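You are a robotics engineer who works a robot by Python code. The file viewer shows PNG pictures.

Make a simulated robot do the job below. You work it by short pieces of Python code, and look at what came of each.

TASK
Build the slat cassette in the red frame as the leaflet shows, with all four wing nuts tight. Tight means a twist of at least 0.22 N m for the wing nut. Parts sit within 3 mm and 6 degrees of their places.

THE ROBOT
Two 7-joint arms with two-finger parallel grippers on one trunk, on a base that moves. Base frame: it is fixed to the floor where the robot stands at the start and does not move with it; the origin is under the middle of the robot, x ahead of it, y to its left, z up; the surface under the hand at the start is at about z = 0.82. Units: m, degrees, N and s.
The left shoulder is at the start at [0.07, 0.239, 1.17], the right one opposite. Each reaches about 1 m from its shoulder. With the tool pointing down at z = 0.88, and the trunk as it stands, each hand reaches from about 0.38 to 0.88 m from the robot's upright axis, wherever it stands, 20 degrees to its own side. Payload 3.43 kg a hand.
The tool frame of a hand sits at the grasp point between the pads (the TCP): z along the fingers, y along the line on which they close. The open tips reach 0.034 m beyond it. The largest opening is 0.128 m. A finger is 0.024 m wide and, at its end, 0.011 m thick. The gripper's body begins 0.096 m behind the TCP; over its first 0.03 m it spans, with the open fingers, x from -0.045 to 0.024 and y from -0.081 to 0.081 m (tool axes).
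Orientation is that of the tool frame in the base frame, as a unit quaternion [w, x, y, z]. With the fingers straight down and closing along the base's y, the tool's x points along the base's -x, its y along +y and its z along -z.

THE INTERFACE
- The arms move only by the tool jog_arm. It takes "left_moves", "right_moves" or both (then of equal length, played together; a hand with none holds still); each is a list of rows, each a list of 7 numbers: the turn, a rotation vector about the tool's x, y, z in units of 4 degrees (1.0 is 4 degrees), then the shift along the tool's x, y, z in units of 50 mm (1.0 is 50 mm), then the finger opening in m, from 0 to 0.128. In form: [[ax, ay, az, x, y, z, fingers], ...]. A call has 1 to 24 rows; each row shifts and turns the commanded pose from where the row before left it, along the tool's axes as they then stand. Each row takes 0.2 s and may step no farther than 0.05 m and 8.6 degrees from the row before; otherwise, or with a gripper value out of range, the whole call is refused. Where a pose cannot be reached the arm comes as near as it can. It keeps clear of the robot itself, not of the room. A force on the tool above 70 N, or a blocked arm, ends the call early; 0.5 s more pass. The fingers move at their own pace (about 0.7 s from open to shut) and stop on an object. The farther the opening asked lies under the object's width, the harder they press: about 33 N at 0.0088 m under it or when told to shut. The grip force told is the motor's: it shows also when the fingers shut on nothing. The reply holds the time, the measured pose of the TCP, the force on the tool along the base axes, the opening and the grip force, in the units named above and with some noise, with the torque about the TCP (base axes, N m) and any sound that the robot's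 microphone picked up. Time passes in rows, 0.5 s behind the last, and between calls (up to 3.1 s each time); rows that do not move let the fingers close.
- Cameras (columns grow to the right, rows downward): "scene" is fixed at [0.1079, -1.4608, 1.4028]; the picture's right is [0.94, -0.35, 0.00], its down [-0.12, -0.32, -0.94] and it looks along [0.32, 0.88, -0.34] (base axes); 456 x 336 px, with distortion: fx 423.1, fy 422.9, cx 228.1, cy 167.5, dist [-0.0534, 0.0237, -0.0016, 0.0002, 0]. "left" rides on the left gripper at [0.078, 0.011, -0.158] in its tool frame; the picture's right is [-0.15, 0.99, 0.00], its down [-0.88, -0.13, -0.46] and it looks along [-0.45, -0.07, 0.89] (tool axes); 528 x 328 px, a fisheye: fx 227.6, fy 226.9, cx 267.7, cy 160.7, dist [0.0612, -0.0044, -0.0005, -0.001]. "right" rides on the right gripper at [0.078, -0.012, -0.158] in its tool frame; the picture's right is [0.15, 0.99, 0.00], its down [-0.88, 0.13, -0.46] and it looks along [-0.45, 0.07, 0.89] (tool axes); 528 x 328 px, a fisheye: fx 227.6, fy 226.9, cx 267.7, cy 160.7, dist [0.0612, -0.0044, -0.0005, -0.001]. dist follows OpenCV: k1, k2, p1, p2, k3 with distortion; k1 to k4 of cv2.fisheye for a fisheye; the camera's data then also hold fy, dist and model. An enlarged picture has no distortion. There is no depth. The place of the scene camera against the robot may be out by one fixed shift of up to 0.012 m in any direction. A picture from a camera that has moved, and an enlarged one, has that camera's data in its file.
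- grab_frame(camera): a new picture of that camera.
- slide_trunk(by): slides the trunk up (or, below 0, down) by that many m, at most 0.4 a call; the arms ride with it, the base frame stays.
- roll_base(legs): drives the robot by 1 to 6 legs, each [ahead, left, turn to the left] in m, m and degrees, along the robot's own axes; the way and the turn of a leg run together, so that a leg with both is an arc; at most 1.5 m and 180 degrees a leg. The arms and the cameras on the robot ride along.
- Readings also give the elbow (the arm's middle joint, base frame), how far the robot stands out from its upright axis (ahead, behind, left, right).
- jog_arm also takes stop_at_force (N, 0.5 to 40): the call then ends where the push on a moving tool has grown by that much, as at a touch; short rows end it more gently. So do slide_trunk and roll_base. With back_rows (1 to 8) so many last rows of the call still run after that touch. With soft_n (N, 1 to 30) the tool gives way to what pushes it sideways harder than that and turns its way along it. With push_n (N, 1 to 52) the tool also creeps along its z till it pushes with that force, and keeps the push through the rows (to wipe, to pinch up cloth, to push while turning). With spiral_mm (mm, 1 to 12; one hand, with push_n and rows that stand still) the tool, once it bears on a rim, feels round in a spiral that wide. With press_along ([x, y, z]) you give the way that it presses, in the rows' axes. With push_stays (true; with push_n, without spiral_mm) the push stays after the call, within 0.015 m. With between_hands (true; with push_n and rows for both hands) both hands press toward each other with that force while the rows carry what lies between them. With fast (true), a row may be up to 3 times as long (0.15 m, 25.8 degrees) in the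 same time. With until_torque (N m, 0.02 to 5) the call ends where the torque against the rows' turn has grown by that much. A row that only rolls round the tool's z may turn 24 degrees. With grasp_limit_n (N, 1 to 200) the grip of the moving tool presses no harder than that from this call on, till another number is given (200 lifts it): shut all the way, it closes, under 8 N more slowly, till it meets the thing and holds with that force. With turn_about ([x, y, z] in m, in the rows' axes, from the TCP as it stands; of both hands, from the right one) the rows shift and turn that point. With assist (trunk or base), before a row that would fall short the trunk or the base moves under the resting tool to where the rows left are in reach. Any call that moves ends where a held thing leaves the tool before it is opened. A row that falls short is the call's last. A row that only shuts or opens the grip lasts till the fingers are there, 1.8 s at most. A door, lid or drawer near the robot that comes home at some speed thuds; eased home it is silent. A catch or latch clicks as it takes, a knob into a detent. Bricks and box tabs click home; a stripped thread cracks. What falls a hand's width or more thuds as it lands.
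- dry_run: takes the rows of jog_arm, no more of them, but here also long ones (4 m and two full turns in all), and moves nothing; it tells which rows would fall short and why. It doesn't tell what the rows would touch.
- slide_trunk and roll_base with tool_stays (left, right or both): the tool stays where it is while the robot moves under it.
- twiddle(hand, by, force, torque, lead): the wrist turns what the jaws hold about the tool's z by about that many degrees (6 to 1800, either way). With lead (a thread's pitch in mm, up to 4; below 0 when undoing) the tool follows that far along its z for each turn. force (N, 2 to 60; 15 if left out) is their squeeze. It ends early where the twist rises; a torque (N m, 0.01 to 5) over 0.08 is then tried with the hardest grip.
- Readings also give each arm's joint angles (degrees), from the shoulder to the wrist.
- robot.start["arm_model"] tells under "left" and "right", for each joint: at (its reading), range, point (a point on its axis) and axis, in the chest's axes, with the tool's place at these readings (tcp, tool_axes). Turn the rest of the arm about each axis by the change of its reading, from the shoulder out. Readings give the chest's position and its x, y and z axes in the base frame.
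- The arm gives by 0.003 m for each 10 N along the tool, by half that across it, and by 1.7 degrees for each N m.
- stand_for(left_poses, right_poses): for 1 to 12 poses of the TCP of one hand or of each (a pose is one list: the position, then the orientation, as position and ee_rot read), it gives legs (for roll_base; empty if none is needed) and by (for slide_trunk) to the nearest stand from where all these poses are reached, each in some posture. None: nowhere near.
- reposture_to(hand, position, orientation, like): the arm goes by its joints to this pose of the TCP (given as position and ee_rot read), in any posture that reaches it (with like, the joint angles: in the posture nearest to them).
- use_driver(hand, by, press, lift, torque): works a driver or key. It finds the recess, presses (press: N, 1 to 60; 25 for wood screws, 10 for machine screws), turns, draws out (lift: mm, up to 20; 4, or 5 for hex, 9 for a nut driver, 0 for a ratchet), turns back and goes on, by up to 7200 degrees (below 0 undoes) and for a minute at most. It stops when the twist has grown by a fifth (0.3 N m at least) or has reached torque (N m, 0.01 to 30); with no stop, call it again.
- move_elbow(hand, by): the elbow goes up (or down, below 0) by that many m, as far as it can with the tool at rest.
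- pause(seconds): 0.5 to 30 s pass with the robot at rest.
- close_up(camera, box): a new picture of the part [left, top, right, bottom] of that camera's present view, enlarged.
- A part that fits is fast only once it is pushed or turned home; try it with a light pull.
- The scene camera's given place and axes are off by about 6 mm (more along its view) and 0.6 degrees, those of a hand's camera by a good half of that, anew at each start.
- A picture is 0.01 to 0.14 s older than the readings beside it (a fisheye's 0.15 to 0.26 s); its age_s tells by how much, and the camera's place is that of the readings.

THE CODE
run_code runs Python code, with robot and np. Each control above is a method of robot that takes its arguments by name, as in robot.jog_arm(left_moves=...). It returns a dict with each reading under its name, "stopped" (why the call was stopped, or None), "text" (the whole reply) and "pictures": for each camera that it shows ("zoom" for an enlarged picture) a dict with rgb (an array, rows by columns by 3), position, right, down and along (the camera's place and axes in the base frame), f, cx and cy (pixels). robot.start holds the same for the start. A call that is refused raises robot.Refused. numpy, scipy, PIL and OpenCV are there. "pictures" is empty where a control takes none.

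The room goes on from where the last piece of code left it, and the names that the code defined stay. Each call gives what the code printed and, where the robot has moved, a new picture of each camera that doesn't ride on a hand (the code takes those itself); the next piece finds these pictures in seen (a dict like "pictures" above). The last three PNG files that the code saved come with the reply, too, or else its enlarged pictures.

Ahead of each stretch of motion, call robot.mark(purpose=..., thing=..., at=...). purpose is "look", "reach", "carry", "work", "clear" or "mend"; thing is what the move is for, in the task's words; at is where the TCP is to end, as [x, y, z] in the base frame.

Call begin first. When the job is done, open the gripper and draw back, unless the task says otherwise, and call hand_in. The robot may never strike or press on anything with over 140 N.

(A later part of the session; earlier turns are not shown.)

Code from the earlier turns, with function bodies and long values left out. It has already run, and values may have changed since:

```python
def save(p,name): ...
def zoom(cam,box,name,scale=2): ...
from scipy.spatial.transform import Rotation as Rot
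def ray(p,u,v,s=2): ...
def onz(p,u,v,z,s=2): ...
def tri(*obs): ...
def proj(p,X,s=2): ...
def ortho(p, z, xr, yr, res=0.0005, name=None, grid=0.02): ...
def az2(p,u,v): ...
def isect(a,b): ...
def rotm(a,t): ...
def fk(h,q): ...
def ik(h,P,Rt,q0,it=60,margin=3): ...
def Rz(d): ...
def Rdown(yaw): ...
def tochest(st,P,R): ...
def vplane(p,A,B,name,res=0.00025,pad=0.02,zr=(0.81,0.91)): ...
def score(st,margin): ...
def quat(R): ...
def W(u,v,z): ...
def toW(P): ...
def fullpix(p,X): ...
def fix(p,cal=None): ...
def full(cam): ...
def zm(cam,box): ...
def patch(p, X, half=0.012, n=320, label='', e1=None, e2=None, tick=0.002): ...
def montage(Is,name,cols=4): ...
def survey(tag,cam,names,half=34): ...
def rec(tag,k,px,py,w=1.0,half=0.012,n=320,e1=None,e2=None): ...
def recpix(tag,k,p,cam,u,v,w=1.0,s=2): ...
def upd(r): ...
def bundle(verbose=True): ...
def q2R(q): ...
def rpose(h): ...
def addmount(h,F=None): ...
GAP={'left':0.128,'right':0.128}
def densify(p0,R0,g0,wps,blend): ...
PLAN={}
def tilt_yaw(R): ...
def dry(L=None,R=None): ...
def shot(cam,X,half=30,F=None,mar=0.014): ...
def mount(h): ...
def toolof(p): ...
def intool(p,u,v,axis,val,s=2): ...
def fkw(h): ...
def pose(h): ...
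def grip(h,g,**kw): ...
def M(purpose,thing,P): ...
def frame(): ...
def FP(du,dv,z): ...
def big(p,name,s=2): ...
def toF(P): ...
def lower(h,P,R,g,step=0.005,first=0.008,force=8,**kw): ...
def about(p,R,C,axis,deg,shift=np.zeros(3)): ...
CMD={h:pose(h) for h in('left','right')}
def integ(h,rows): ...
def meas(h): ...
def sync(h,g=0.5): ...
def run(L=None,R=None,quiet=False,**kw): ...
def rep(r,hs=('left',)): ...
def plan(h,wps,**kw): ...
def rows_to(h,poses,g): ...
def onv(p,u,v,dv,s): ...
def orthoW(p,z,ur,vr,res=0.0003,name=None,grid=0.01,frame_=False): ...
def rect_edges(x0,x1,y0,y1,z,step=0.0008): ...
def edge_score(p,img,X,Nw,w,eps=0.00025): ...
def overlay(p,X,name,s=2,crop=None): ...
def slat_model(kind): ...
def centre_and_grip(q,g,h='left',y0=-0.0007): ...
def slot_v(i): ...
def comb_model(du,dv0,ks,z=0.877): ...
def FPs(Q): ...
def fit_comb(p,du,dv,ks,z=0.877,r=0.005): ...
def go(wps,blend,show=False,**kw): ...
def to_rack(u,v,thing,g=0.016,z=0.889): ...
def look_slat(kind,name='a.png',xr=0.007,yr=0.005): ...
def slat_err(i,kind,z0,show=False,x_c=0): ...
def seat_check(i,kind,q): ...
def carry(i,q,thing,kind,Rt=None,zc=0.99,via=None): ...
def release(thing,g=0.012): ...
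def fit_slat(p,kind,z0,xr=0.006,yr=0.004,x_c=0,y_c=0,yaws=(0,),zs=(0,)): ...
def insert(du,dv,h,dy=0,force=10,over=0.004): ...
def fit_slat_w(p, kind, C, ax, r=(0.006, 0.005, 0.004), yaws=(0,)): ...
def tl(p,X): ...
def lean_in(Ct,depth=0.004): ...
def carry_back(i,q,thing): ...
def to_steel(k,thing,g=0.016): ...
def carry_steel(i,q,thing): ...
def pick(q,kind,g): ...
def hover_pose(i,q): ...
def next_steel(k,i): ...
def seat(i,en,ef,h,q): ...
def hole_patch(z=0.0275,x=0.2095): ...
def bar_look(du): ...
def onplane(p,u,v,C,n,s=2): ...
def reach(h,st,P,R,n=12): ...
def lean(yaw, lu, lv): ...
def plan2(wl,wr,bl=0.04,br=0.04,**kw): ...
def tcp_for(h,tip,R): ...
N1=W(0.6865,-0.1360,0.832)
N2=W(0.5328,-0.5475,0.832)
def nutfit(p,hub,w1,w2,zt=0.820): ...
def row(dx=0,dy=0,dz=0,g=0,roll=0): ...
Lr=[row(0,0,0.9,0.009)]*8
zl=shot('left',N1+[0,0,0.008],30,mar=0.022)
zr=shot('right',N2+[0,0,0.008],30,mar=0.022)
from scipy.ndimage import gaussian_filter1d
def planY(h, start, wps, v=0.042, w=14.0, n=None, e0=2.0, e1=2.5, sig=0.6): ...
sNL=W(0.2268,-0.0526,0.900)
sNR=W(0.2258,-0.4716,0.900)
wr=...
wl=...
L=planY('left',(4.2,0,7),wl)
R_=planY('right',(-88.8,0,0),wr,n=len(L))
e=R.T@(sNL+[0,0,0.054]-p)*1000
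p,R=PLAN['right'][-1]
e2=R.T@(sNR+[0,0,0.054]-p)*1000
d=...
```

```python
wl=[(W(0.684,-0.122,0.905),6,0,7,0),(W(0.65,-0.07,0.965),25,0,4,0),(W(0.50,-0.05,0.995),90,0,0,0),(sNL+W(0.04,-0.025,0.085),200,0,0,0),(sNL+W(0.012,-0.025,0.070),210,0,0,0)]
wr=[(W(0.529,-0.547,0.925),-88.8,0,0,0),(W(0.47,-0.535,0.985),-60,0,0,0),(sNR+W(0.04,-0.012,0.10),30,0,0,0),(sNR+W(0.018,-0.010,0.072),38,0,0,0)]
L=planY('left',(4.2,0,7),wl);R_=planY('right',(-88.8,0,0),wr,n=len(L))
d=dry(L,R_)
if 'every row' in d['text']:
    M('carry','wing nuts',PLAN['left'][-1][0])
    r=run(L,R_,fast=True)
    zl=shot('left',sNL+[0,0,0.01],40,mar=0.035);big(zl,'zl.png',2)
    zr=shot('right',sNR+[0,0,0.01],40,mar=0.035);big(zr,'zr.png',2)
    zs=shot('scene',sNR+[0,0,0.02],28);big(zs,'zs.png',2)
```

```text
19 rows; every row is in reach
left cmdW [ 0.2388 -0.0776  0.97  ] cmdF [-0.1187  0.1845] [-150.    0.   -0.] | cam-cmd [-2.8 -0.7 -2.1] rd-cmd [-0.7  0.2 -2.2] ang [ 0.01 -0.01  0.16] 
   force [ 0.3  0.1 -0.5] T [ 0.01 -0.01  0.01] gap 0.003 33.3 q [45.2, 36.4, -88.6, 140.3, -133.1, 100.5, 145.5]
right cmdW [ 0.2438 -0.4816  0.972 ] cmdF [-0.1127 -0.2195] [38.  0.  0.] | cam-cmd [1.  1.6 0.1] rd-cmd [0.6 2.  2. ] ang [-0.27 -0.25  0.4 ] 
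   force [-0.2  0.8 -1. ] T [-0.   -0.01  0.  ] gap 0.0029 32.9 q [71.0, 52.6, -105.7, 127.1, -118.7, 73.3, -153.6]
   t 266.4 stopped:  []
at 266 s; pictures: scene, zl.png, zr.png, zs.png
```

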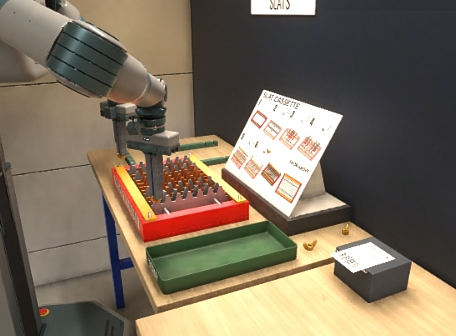

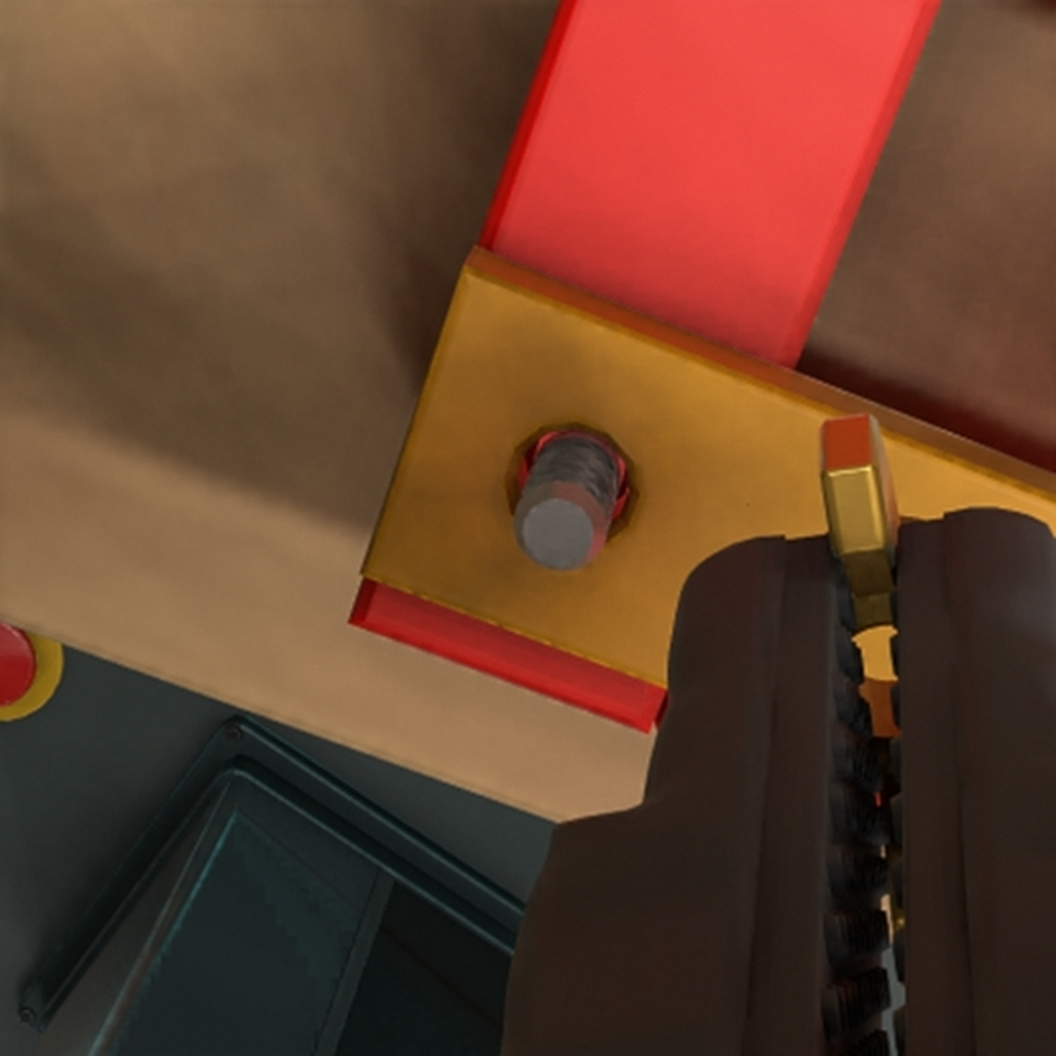

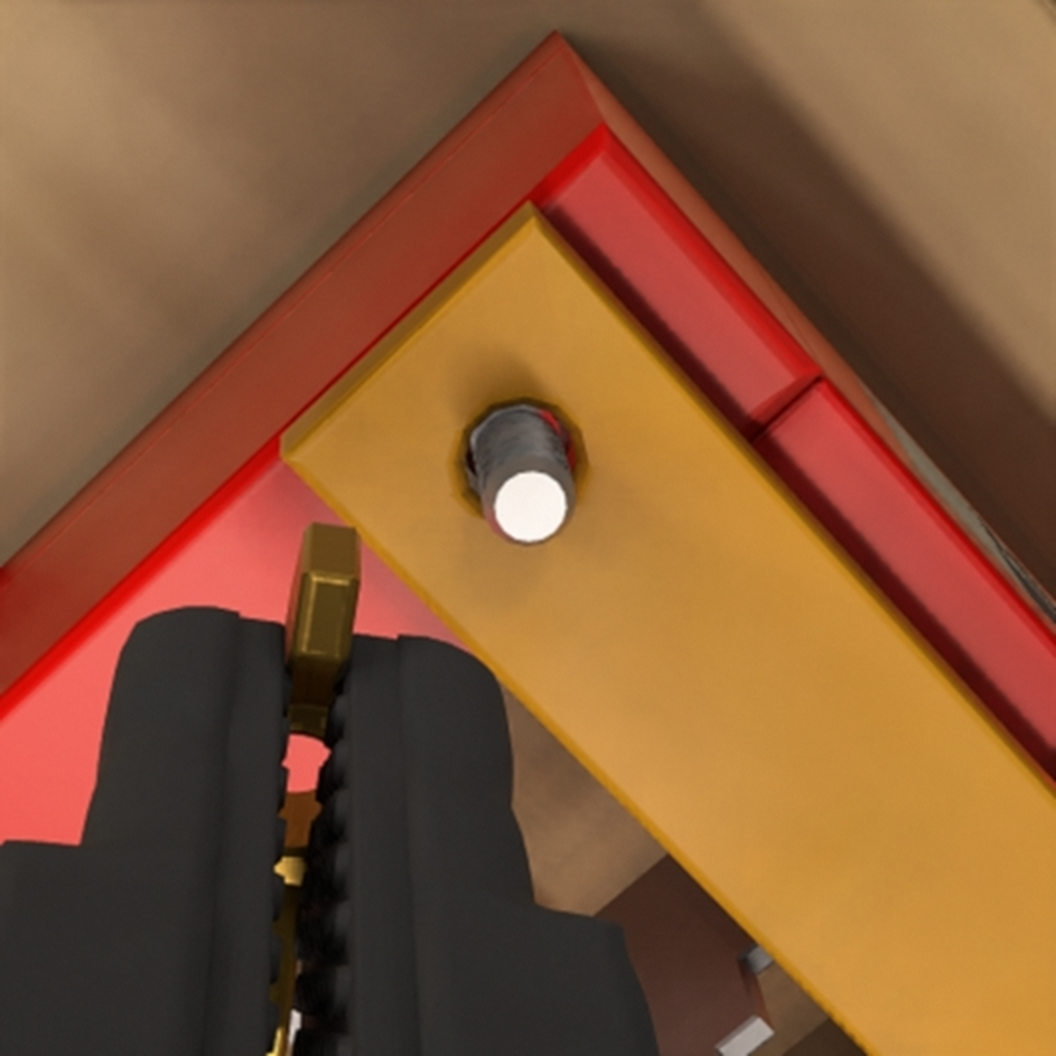

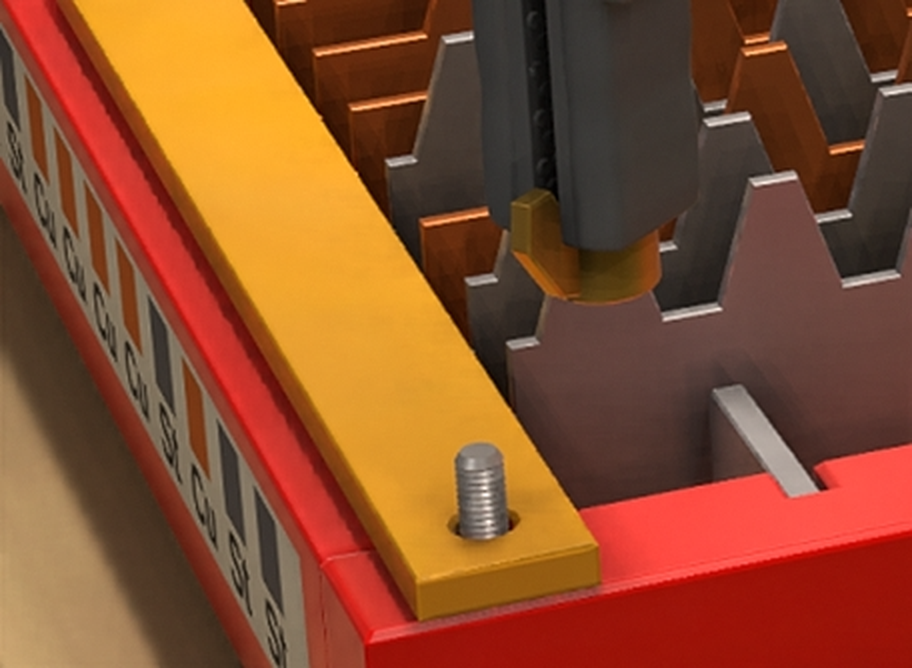

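```python
def nut_in_tool(p,near,far,farbot,wing):
    a=intool(p,*near,2,0.034);b=intool(p,*far,2,0.034);c=intool(p,*farbot,2,0.046);w=intool(p,*wing,2,0.0225)
    print(' near',(a*1000).round(1),'far',(b*1000).round(1),'farbot',(c*1000).round(1),'wing',(w*1000).round(1))
    return a,b,c,w
print('left');a,b,c,w=nut_in_tool(zl,(875,627),(880,737),(877,682),(858,510))
print(' tips',(intool(zl,828,535,2,0.034)*1000).round(1),(intool(zl,903,523,2,0.034)*1000).round(1))
SL=onz(zl,557,534,0.900);print(' stud',toW(SL),(tl(zl,SL)*1000).round(1),'dia',np.linalg.norm(onz(zl,522,534,0.9)-onz(zl,593,534,0.9)))
print(' bar corners',toW(onz(zl,466,270,0.885)-SL)*1000,toW(onz(zl,364,572,0.885)-SL)*1000,'hole',toW(onz(zl,572,483,0.885)-SL)*1000)
print('right');a,b,c,w=nut_in_tool(zr,(307,733),(293,856),(301,793),(324,616))
print(' tips',(intool(zr,284,625,2,0.034)*1000).round(1),(intool(zr,353,637,2,0.034)*1000).round(1))
SR=onz(zr,531,506,0.900);print(' stud',toW(SR),(tl(zr,SR)*1000).round(1),'dia',np.linalg.norm(onz(zr,495,506,0.9)-onz(zr,567,506,0.9)))
print(' bar corners',toW(onz(zr,532,212,0.885)-SR)*1000,toW(onz(zr,283,452,0.885)-SR)*1000,'hole',toW(onz(zr,522,461,0.885)-SR)*1000)
X,e=tri((zr,531,506),(zs,480,451));print('tri',toW(X),e)
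# hub bottom in the scene picture against the prediction
P,R=toolof(zr);hb=P+R@np.array([-0.0015,0.0008,0.046]);print(proj(zs,hb),proj(zs,SR))
zl_hi,zr_hi,zs_hi=zl,zr,zs
```

```text
left
 near [ 4.6 -1.1 34. ] far [-4.  -1.9 34. ] farbot [-4.5 -2.2 46. ] wing [17.3 -0.4 22.5]
 tips [11.9 -3.4 34. ] [12.1  2.  34. ]
 stud [ 0.2251 -0.0521  0.9   ] [  3.6 -27.9  67.9] dia 0.005914255803584029
 bar corners [ 13.9032  14.5497 -15.    ] [-15.292   14.5855 -15.    ] hole [ -0.5477   0.0295 -15.    ]
right
 near [ 2.7  1.2 34. ] far [-6.9  1.5 34. ] farbot [-6.8  2.  46. ] wing [15.5  0.6 22.5]
 tips [10.6 -1.6 34. ] [10.4  3.4 34. ]
 stud [ 0.2246 -0.4714  0.9   ] [10.8 18.5 72.3] dia 0.0059872729194701095
 bar corners [-14.8605 -14.8162 -15.    ] [ 14.6553 -14.6693 -15.    ] hole [  0.1095   0.4935 -15.    ]
tri [ 0.2253 -0.4715  0.9001] [0.0007, 0.0007]
[[596.8809 298.3308]] [[471.2857 452.8471]]
at 266 s; pictures: none, as the robot has not moved
```

```python
NUT={'left':np.array([0.0003,-0.0007,0.046]),'right':np.array([-0.0017,0.0009,0.046])}
def over(h,p,S,yaw,hgt):
    P,R=toolof(p);Rn=lean(yaw,0,0)
    d=(S+[0,0,hgt]-Rn@NUT[h])-P
    return CMD[h][0]+d
pL=over('left',zl,SL,222,0.005);pR=over('right',zr,SR,44,0.005)
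L=planY('left',(210,0,0),[(pL+[0,0,0.006],221,0,0,0),(pL,222,0,0,0)],v=0.012,w=6,e0=1.5,e1=2)
R_=planY('right',(38,0,0),[(pR+[0,0,0.006],43,0,0,0),(pR,44,0,0,0)],v=0.012,w=6,n=len(L),e0=1.5,e1=2)
d=dry(L,R_)
if 'every row' in d['text']:
    M('carry','wing nuts',pL)
    r=run(L,R_)
    zl=shot('left',sNL+[0,0,0.01],36,mar=0.028);big(zl,'zl.png',2)
    zr=shot('right',sNR+[0,0,0.01],36,mar=0.028);big(zr,'zr.png',2)
    zs=shot('scene',sNR+[0,0,0.005],20);big(zs,'zs.png',2)
```

```text
5 rows; every row is in reach
left cmdW [ 0.2282 -0.0521  0.9531] cmdF [-0.1294  0.21  ] [-138.    0.   -0.] | cam-cmd [ 0.9 -0.3  0.3] rd-cmd [-0.8  0.1 -0.9] ang [0.03 0.15 0.19] 
   force [-0.5  0.2 -0.9] T [ 0.01  0.02 -0.04] gap 0.003 32.8 q [40.6, 40.1, -87.9, 141.4, -137.5, 99.6, 154.7]
right cmdW [ 0.223  -0.4749  0.9509] cmdF [-0.1335 -0.2128] [44.  0.  0.] | cam-cmd [1.5 1.1 1.6] rd-cmd [-0.7  2.5  0.8] ang [-0.2  -0.1   0.22] 
   force [ 0.3 -0.8 -0.2] T [ 0.03 -0.03  0.01] gap 0.0029 33.0 q [68.6, 52.8, -107.9, 128.4, -123.2, 72.1, -157.0]
   t 268.0 stopped:  []
at 268 s; pictures: scene, zl.png, zr.png, zs.png
```

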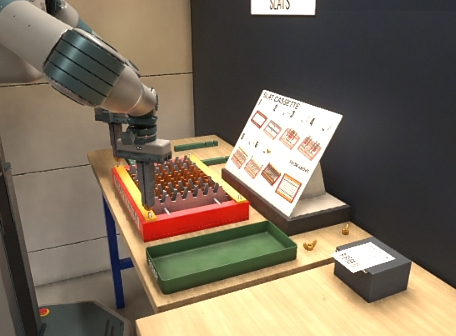

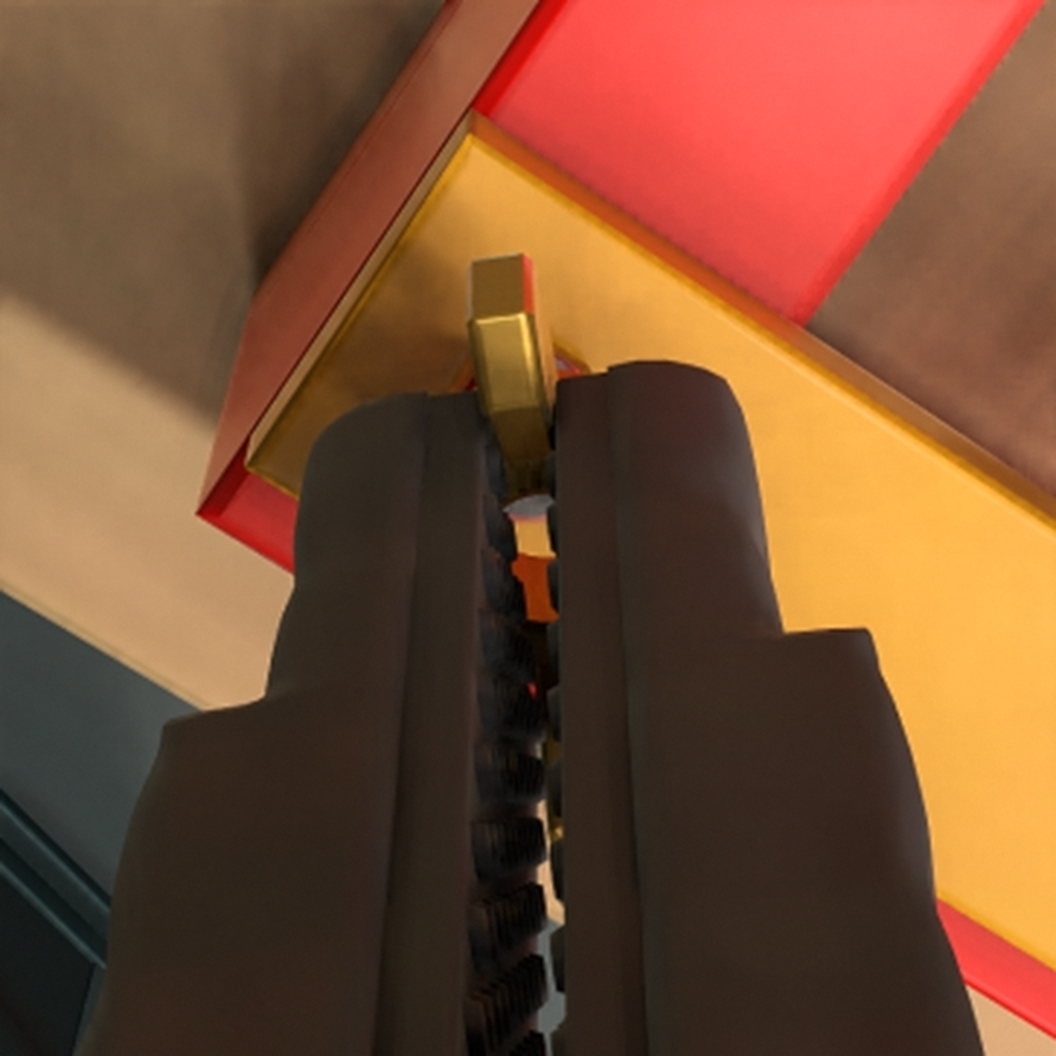

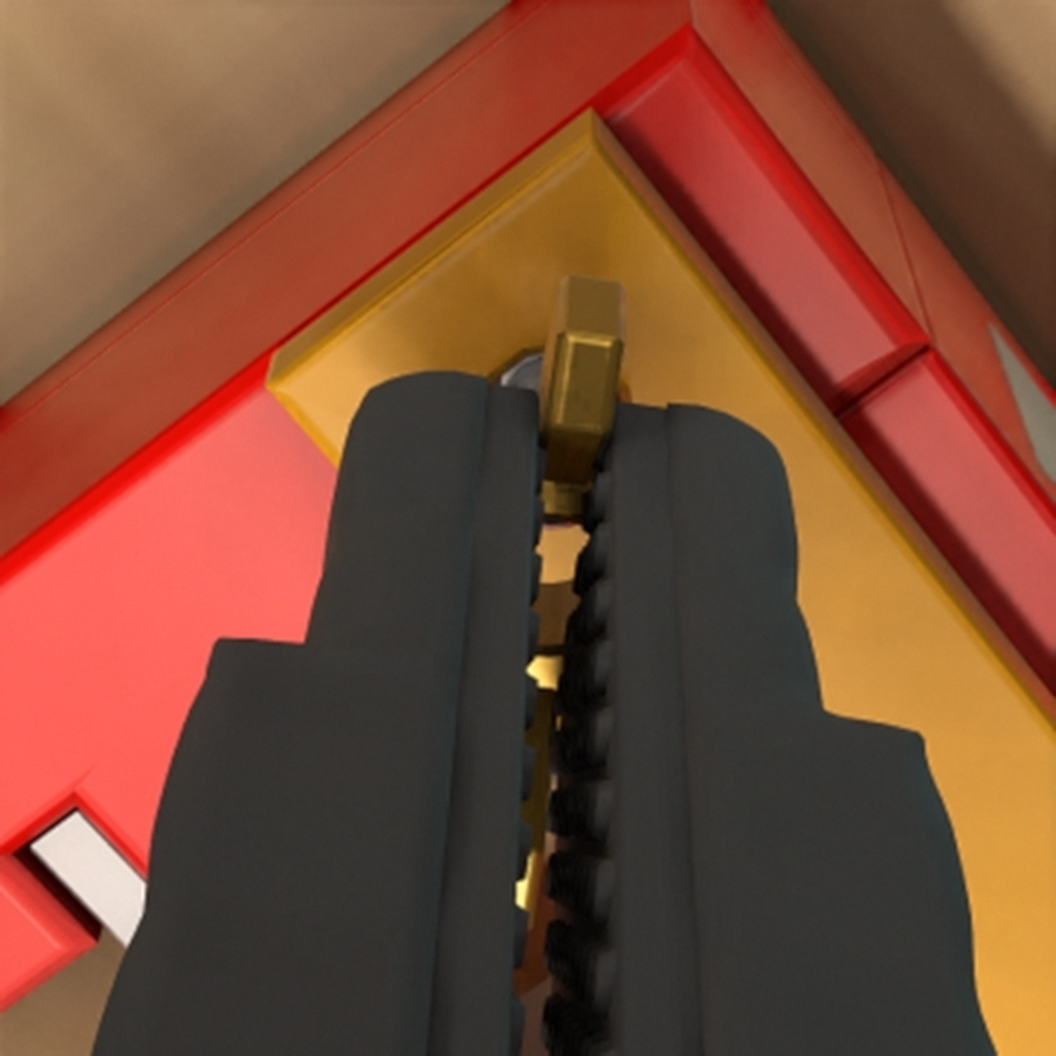

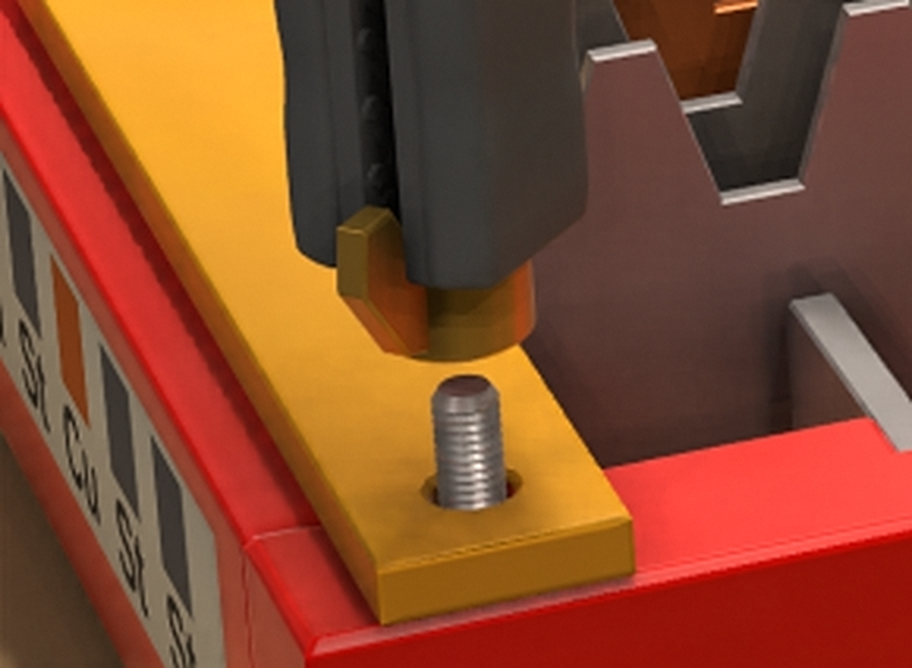

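```python
def off_from(h,p,obs):
    # obs: [(px,py,z,offset of that feature from the stud in W mm)]
    S=np.mean([onz(p,u,v,z)-W(*np.array(o)/1000) for u,v,z,o in obs],axis=0)
    P,R=toolof(p);t=R.T@(S-P)-NUT[h];print(h,'stud - nut bottom, tool',(t*1000).round(1),'W',(toW(R@t)*1000).round(1),'studW',toW(S));return S,t
SL,tL=off_from('left',zl,[(472,133,0.885,(13.9,14.55,-15)),(249,464,0.885,(-15.3,14.6,-15))])
SR,tR=off_from('right',zr,[(594,116,0.885,(-14.86,-14.8,-15)),(268,383,0.885,(14.66,-14.7,-15))])
print('left stud far rim',(tl(zl,onz(zl,530,519,0.899))*1000).round(1),'right',(tl(zr,onz(zr,560,526,0.899))*1000).round(1))
o,d=ray(zs,465,385);print('mm/px',np.linalg.norm(SR-o)/zs['f']/2*1000, 'view dir',toW(d))
```

```text
left stud - nut bottom, tool [-1.4 -1.2  7.4] W [-1.8 -0.  -7.4] studW [ 0.2272 -0.0515  0.9   ]
right stud - nut bottom, tool [-0.2  0.   6.5] W [ 0.1  0.2 -6.5] studW [ 0.2252 -0.4716  0.9   ]
left stud far rim [-4.8 -2.5 54.4] right [-5.5  2.  53.5]
mm/px 0.11810328225214901 view dir [ 0.1983  0.8776 -0.4364]
at 268 s; pictures: none, as the robot has not moved
```

```python
Rr=[row(-0.1,0,2.5),row(0,0,2)]+[row(0,0,1.0)]*9
M('carry','wing nut',CMD['right'][0]-[0,0,0.008])
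r=run(None,Rr,stop_at_force=4)
zr=shot('right',sNR+[0,0,0.01],36,mar=0.028);big(zr,'zr.png',2)
zs=shot('scene',sNR+[0,0,0.005],20);big(zs,'zs.png',2)
```

```text
right cmdW [ 0.2231 -0.4748  0.9374] cmdF [-0.1334 -0.2127] [44.  0.  0.] | cam-cmd [0.7 1.1 0.7] rd-cmd [-0.1  2.1  1. ] ang [-0.08 -0.17  0.16] 
   force [ 0.7  0.9 -0.8] T [ 0.05 -0.   -0.02] gap 0.0029 32.8 q [67.2, 52.3, -108.3, 126.9, -124.5, 71.0, -157.2]
   t 270.6 stopped:  []
at 271 s; pictures: scene, zr.png, zs.png
```

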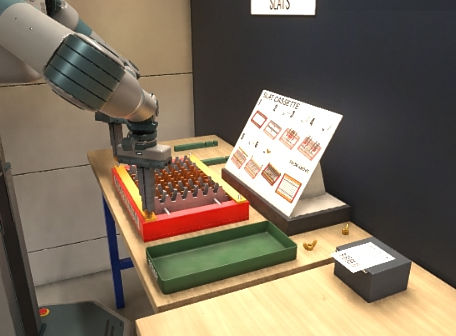

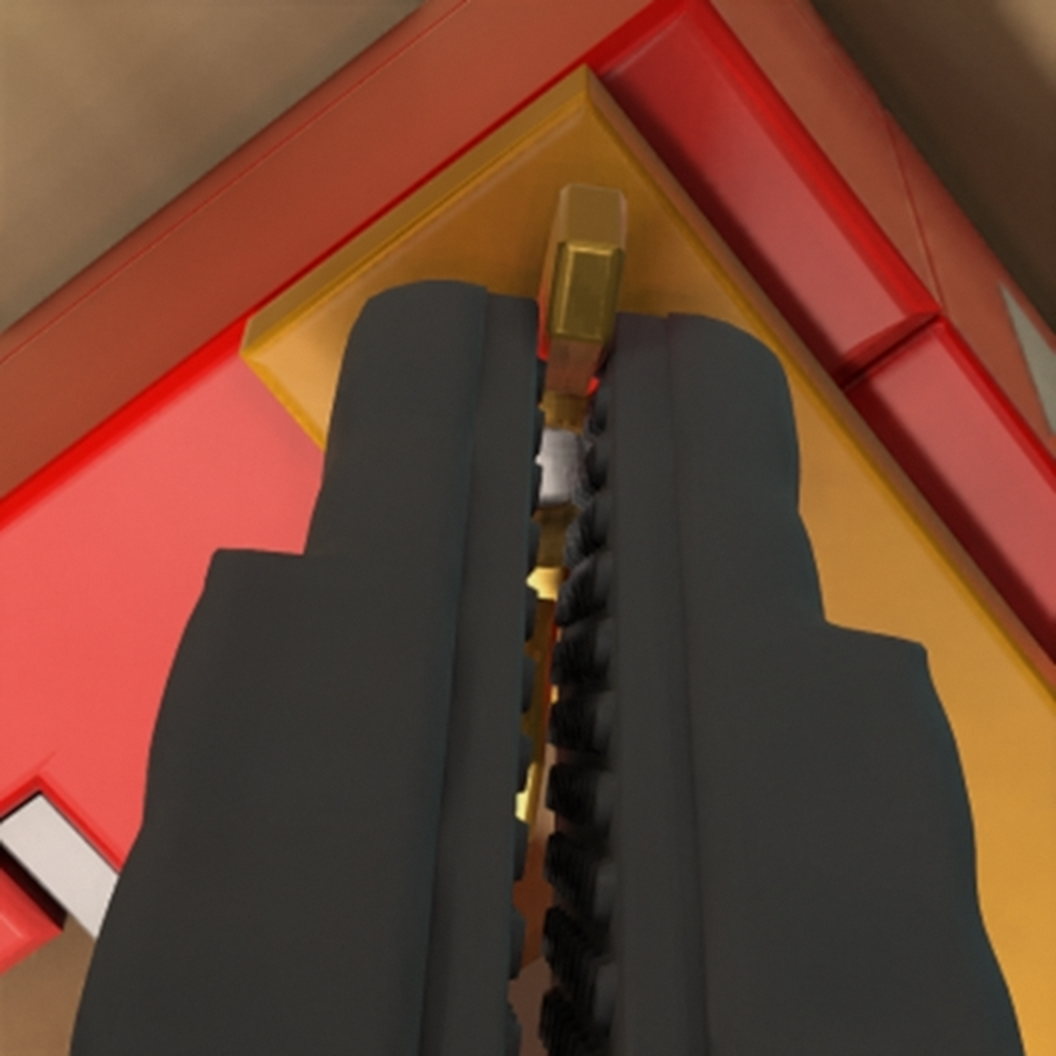

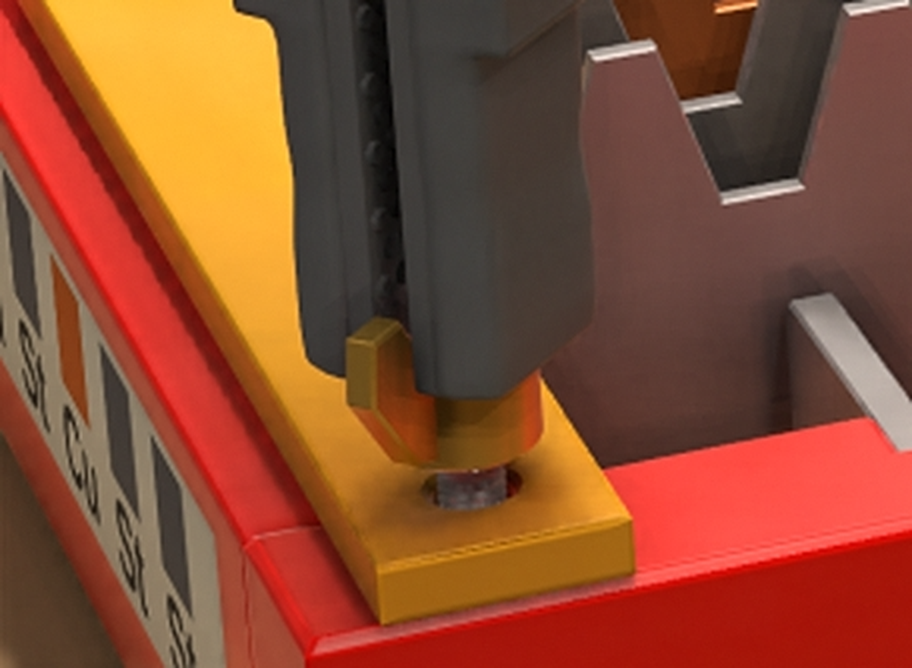

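```python
Rr=[row(0,0,0.8)]*7
M('carry','wing nut',CMD['right'][0]-[0,0,0.003])
r=run(None,Rr,stop_at_force=3)
zr=shot('right',sNR+[0,0,0.01],36,mar=0.028);big(zr,'zr.png',2)
zs=shot('scene',sNR+[0,0,0.005],20);big(zs,'zs.png',2)
```

```text
right cmdW [ 0.2231 -0.4748  0.9369] cmdF [-0.1334 -0.2127] [44.  0.  0.] | cam-cmd [ 0.4  0.7 -0.4] rd-cmd [1.1 1.3 0.4] ang [-0.09 -0.07  0.34] 
   force [ 0.1  0.8 -0.2] T [-0.01 -0.04 -0.01] gap 0.0029 33.1 q [67.2, 52.2, -108.3, 126.8, -124.6, 71.0, -157.2]
   t 271.7 stopped: stopped in row 3 (right hand): the force on the tool changed by as much as was asked; the  []
at 272 s; pictures: scene, zr.png, zs.png
```

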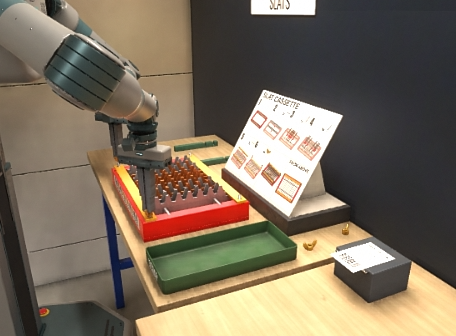

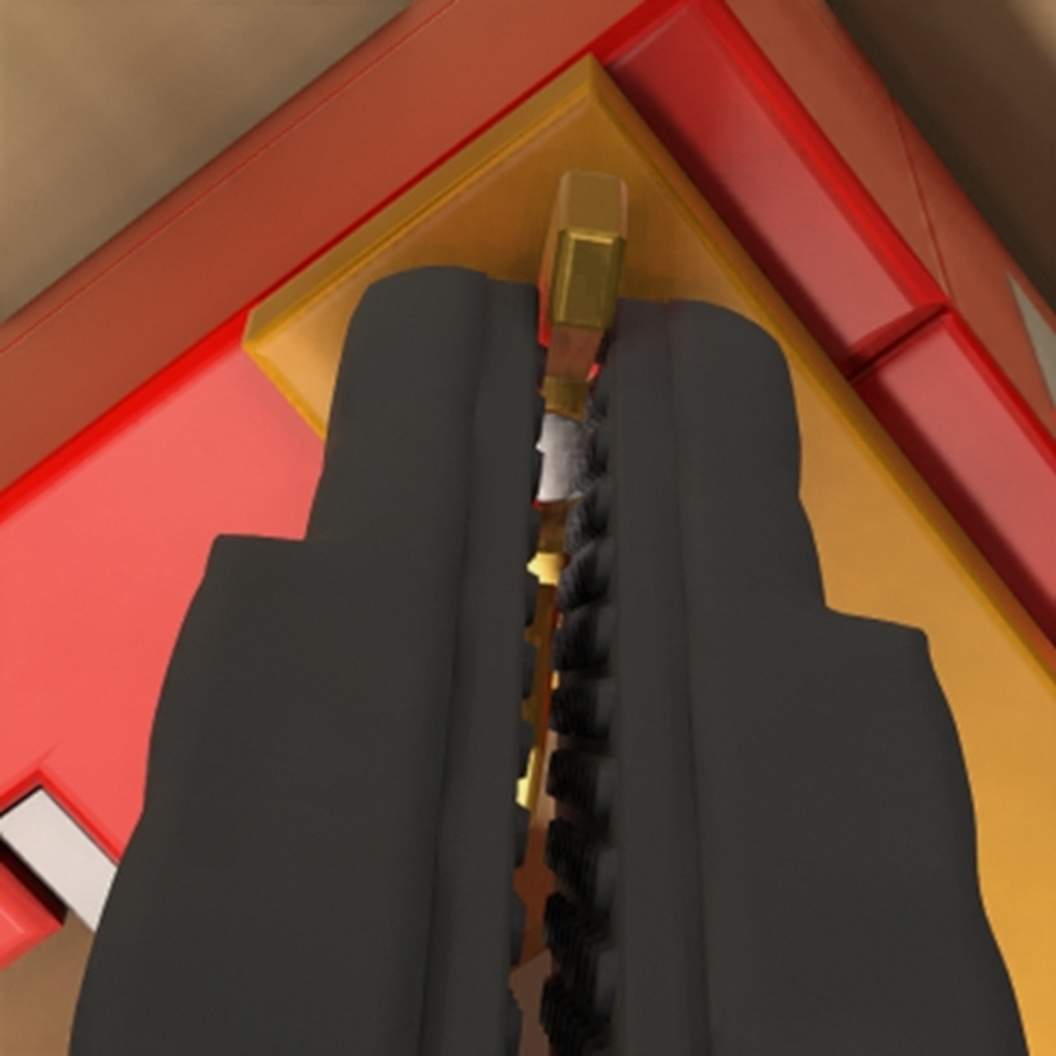

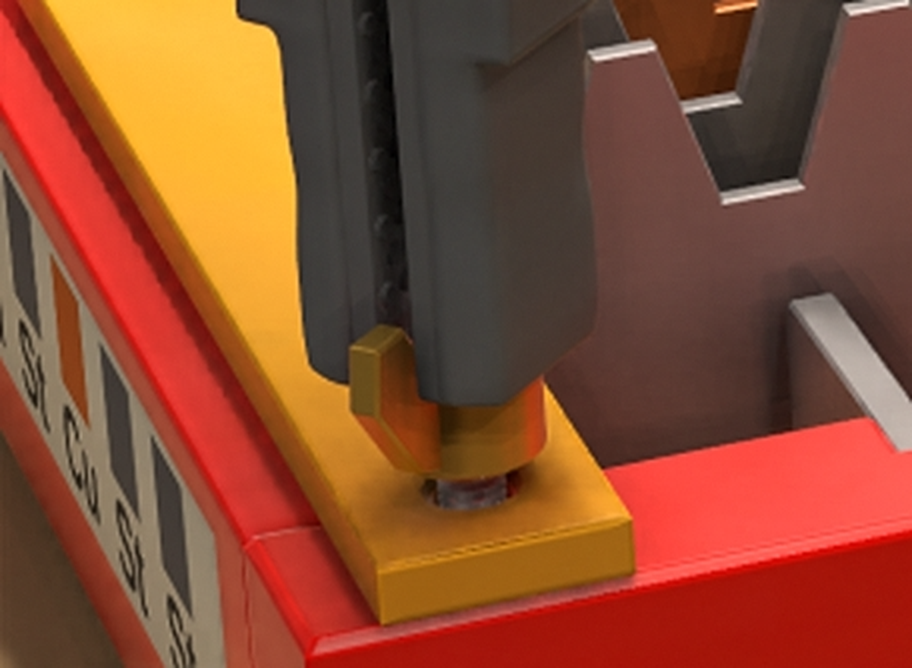

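```python
Rr=[row(roll=a) for a in [8]+[16]*19+[8]]
M('work','wing nut',CMD['right'][0]-[0,0,0.001])
p0,R0=CMD['right']
r=upd(robot.jog_arm(right_moves=Rr,push_n=4,until_torque=0.15));print(r['text'])
print(toW(pose('right')[0]),tilt_yaw(pose('right')[1]))
zr=shot('right',sNR+[0,0,0.01],36,mar=0.028);big(zr,'zr.png',2)
zs=shot('scene',sNR+[0,0,0.005],20);big(zs,'zs.png',2)
```

```text
time: 276.5
left_position: [0.2309, -0.0353, 0.9521]
left_ee_rot: [-0.001, 0.919, 0.393, 0.001]
left_force: [-1.0, -0.6, -1.1]
left_wrist_torque: [0.0, 0.0, 0.05]
left_finger_gap: 0.003
left_grip_force: 33.0
left_joint angles: [40.6, 40.1, -87.9, 141.3, -137.5, 99.6, 154.6]
left_elbow: [0.3155, 0.2898, 1.1556]
right_position: [0.2588, -0.4551, 0.936]
right_ee_rot: [0.001, -0.693, 0.721, -0.003]
right_force: [4.5, -1.2, 2.1]
right_wrist_torque: [-0.14, -0.15, 0.02]
right_finger_gap: 0.0029
right_grip_force: 33.0
right_joint angles: [17.1, 42.6, -42.4, 126.9, -136.2, 104.1, 136.0]
right_elbow: [0.0001, -0.6669, 1.1126]
right joints allow a turn about the tool's z of: [50.0, -350.0]
trunk travel left (down, up): [-0.902, 0.038]
robot x, y, heading: [-0.0828, -0.1261, -12.1]
stands out: [0.467, 0.299, 0.559, 0.598]
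chest position: [-0.0774, -0.1276, 1.4216]
chest axes: [[0.9782, -0.2078, -0.0031], [0.2078, 0.9782, 0.0002], [0.0029, -0.0009, 1.0]]
[ 0.2255 -0.4728  0.9348] [83.6993  0.2333 -0.0465]
at 276 s; pictures: scene, zr.png, zs.png
```

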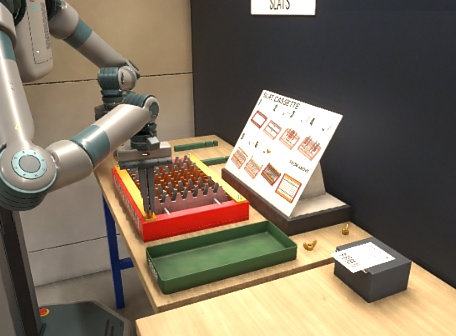

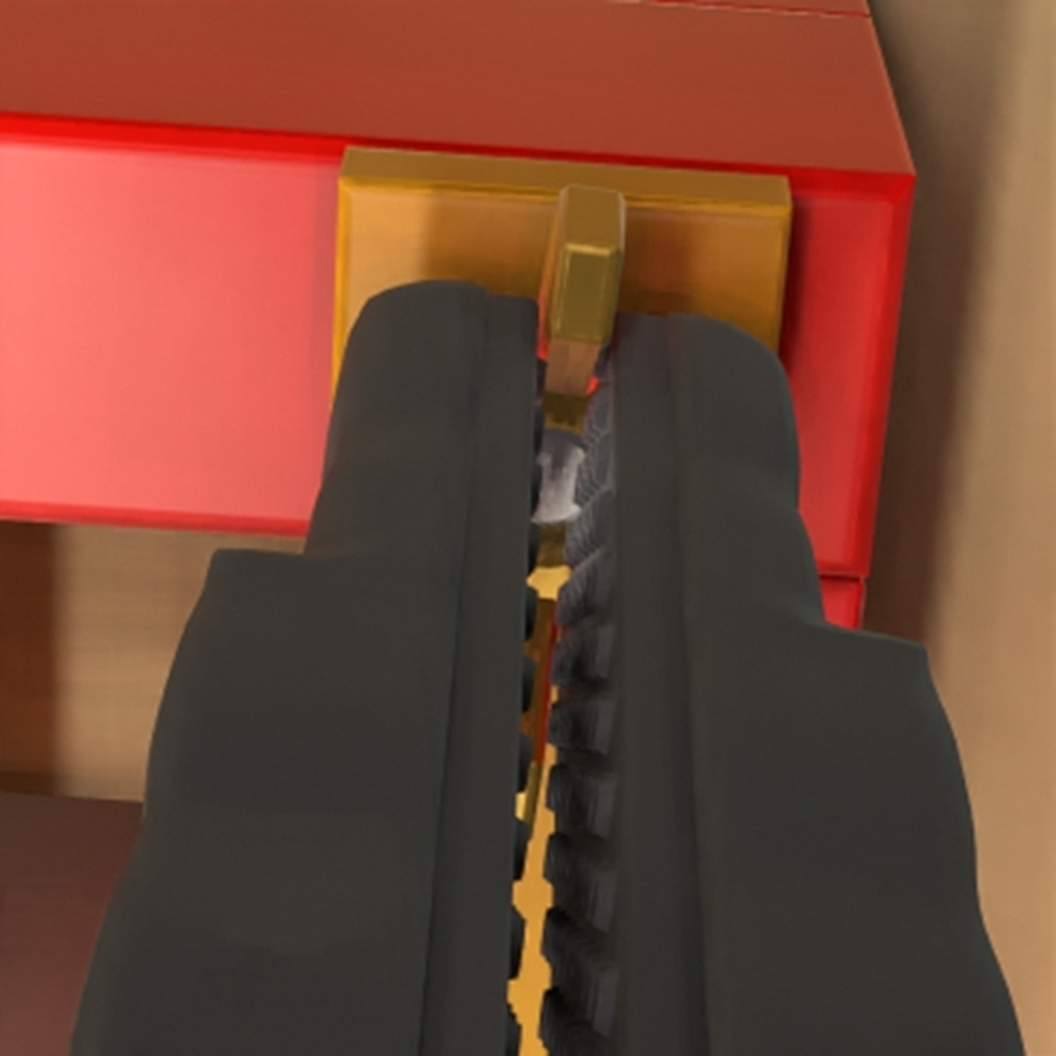

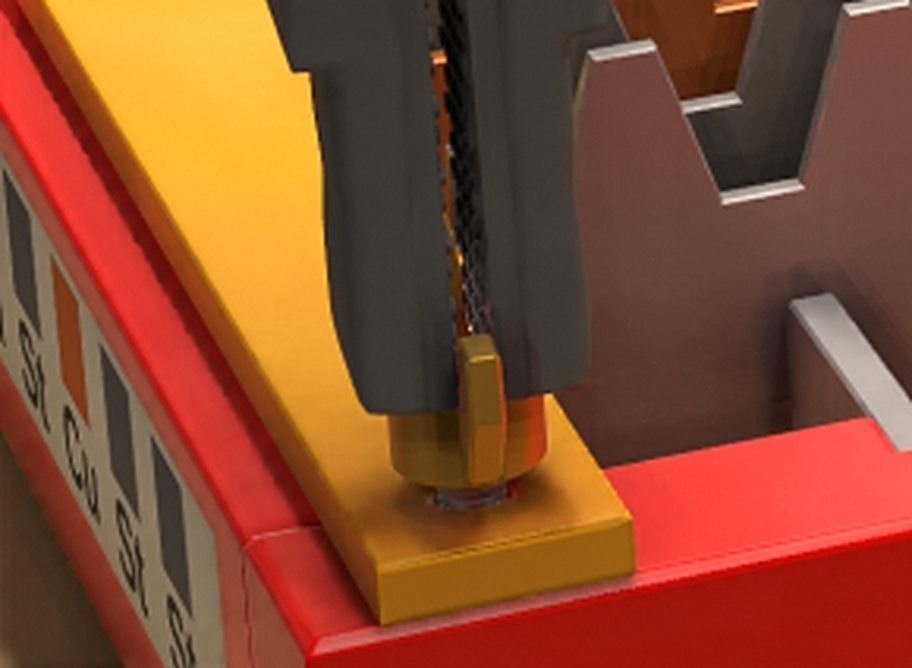

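```python
pm,Rm=meas('right');CMD['right']=(np.r_[p0[:2],pm[2]-0.0005],R0@Rot.from_rotvec([0,0,np.radians(320)]).as_matrix())
R=CMD['left'][1];e=R.T@W(-1.6,0,0)
M('carry','wing nut',CMD['left'][0]+W(-0.0016,0,-0.005))
r=run([row(e[0]*0.6,e[1]*0.6,2.5),row(e[0]*0.4,e[1]*0.4,2.0)],None)
zl=shot('left',sNL+[0,0,0.01],36,mar=0.028);big(zl,'zl.png',2)
zs=shot('scene',sNL+[0,0,0.005],16);big(zs,'zs.png',2)
Xl=[SL+W(*np.array(o)/1000) for o in[(13.9,14.55,-15),(-15.3,14.6,-15)]];print(proj(zl,np.array(Xl)))
```

```text
left cmdW [ 0.2266 -0.0521  0.9486] cmdF [-0.131   0.2099] [-138.    0.   -0.] | cam-cmd [-0.2  0.  -0.7] rd-cmd [ 1.5  1.2 -1.6] ang [0.12 0.03 0.16] 
   force [0.7 0.8 0.3] T [-0.01  0.01 -0.01] gap 0.003 32.8 q [40.2, 40.1, -88.2, 140.9, -138.2, 99.2, 154.4]
   t 277.1 stopped:  []
[[464.8896 124.9296]
 [240.6516 456.7249]]
at 277 s; pictures: scene, zl.png, zs.png
```

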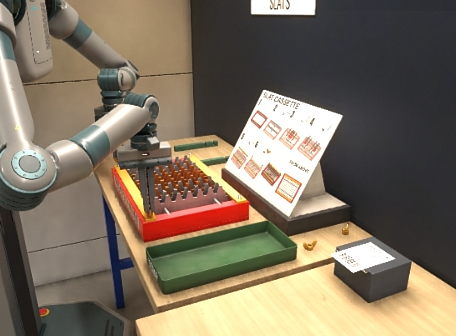

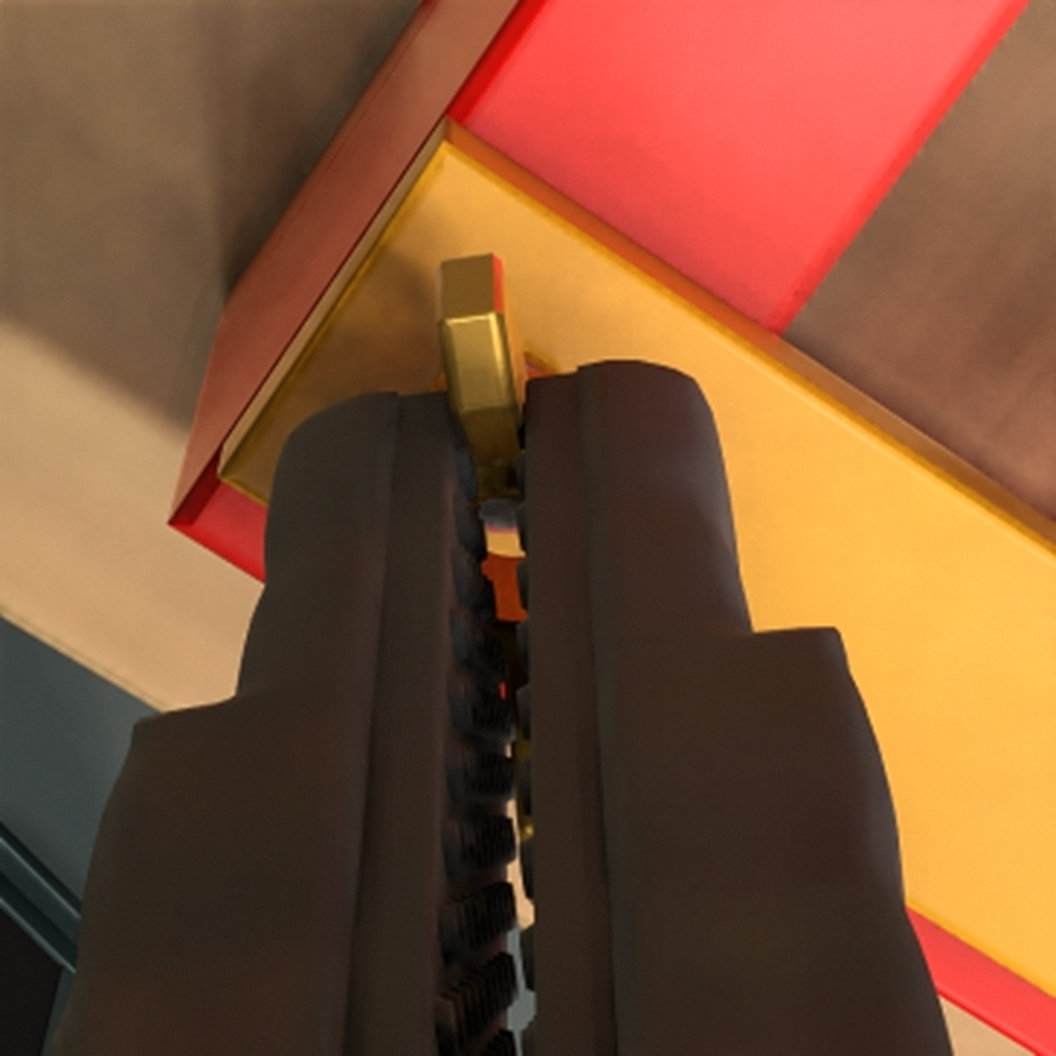

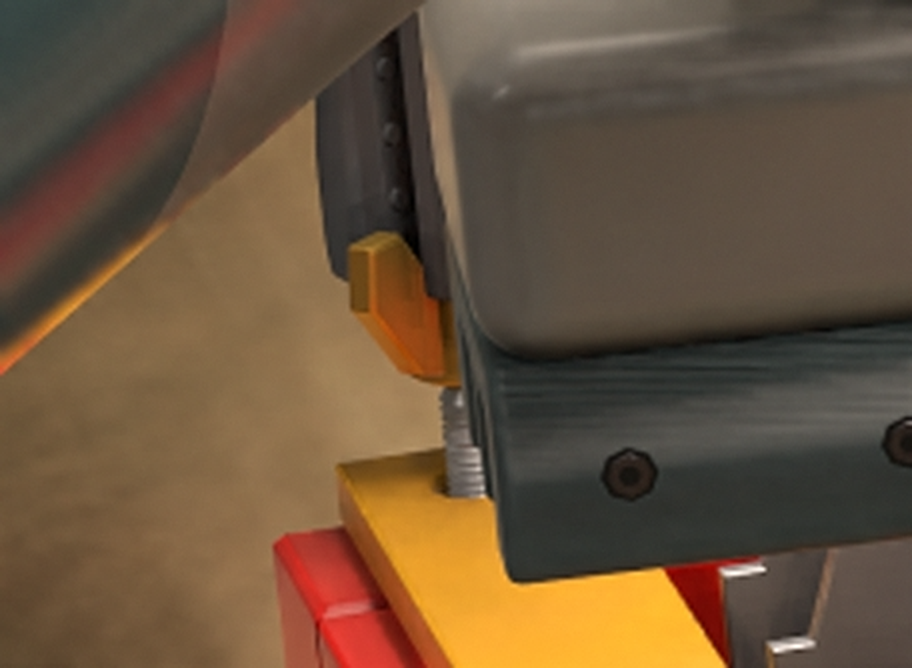

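```python
SL,tL=off_from('left',zl,[(448,141,0.885,(13.9,14.55,-15)),(220,476,0.885,(-15.3,14.6,-15))])
print('left stud far rim',(tl(zl,onz(zl,502,531,0.899))*1000).round(1))
print([ (toW(pose('left')[0]-CMD['left'][0])*1000).round(1) for i in range(4)])
```

```text
left stud - nut bottom, tool [-0.5 -0.6  2. ] W [-0.8  0.1 -2. ] studW [ 0.2254 -0.0511  0.9   ]
left stud far rim [-3.6 -2.2 49. ]
[array([-0.2,  0. , -0.7]), array([-0.2,  0. , -0.7]), array([-0.2,  0. , -0.7]), array([-0.2,  0. , -0.7])]
at 277 s; pictures: none, as the robot has not moved
```

```python
R=CMD['left'][1];e=R.T@W(-0.4,0,0)
M('carry','wing nut',CMD['left'][0]+W(-0.0004,0,-0.011))
r=run([row(e[0],e[1],2.0),row(dz=2.0),row(dz=2.0),row(dz=2.0)]+[row(dz=0.9)]*8,None,stop_at_force=4)
zl=shot('left',sNL+[0,0,0.01],36,mar=0.028);big(zl,'zl.png',2)
zs=shot('scene',sNL+[0,0,0.005],16);big(zs,'zs.png',2)
```

```text
left cmdW [ 0.2262 -0.0521  0.9372] cmdF [-0.1314  0.2099] [-138.    0.   -0.] | cam-cmd [-0.7 -0.2  0.9] rd-cmd [ 0.1  0.3 -0.9] ang [0.2  0.06 0.11] 
   force [ 1.1 -0.4 -0.8] T [-0.06 -0.04  0.03] gap 0.003 32.9 q [39.2, 40.2, -88.5, 139.7, -139.5, 98.1, 153.6]
   t 279.5 stopped: stopped in row 9 (left hand): the force on the tool changed by as much as was asked; the c []
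at 279 s; pictures: scene, zl.png, zs.png
```

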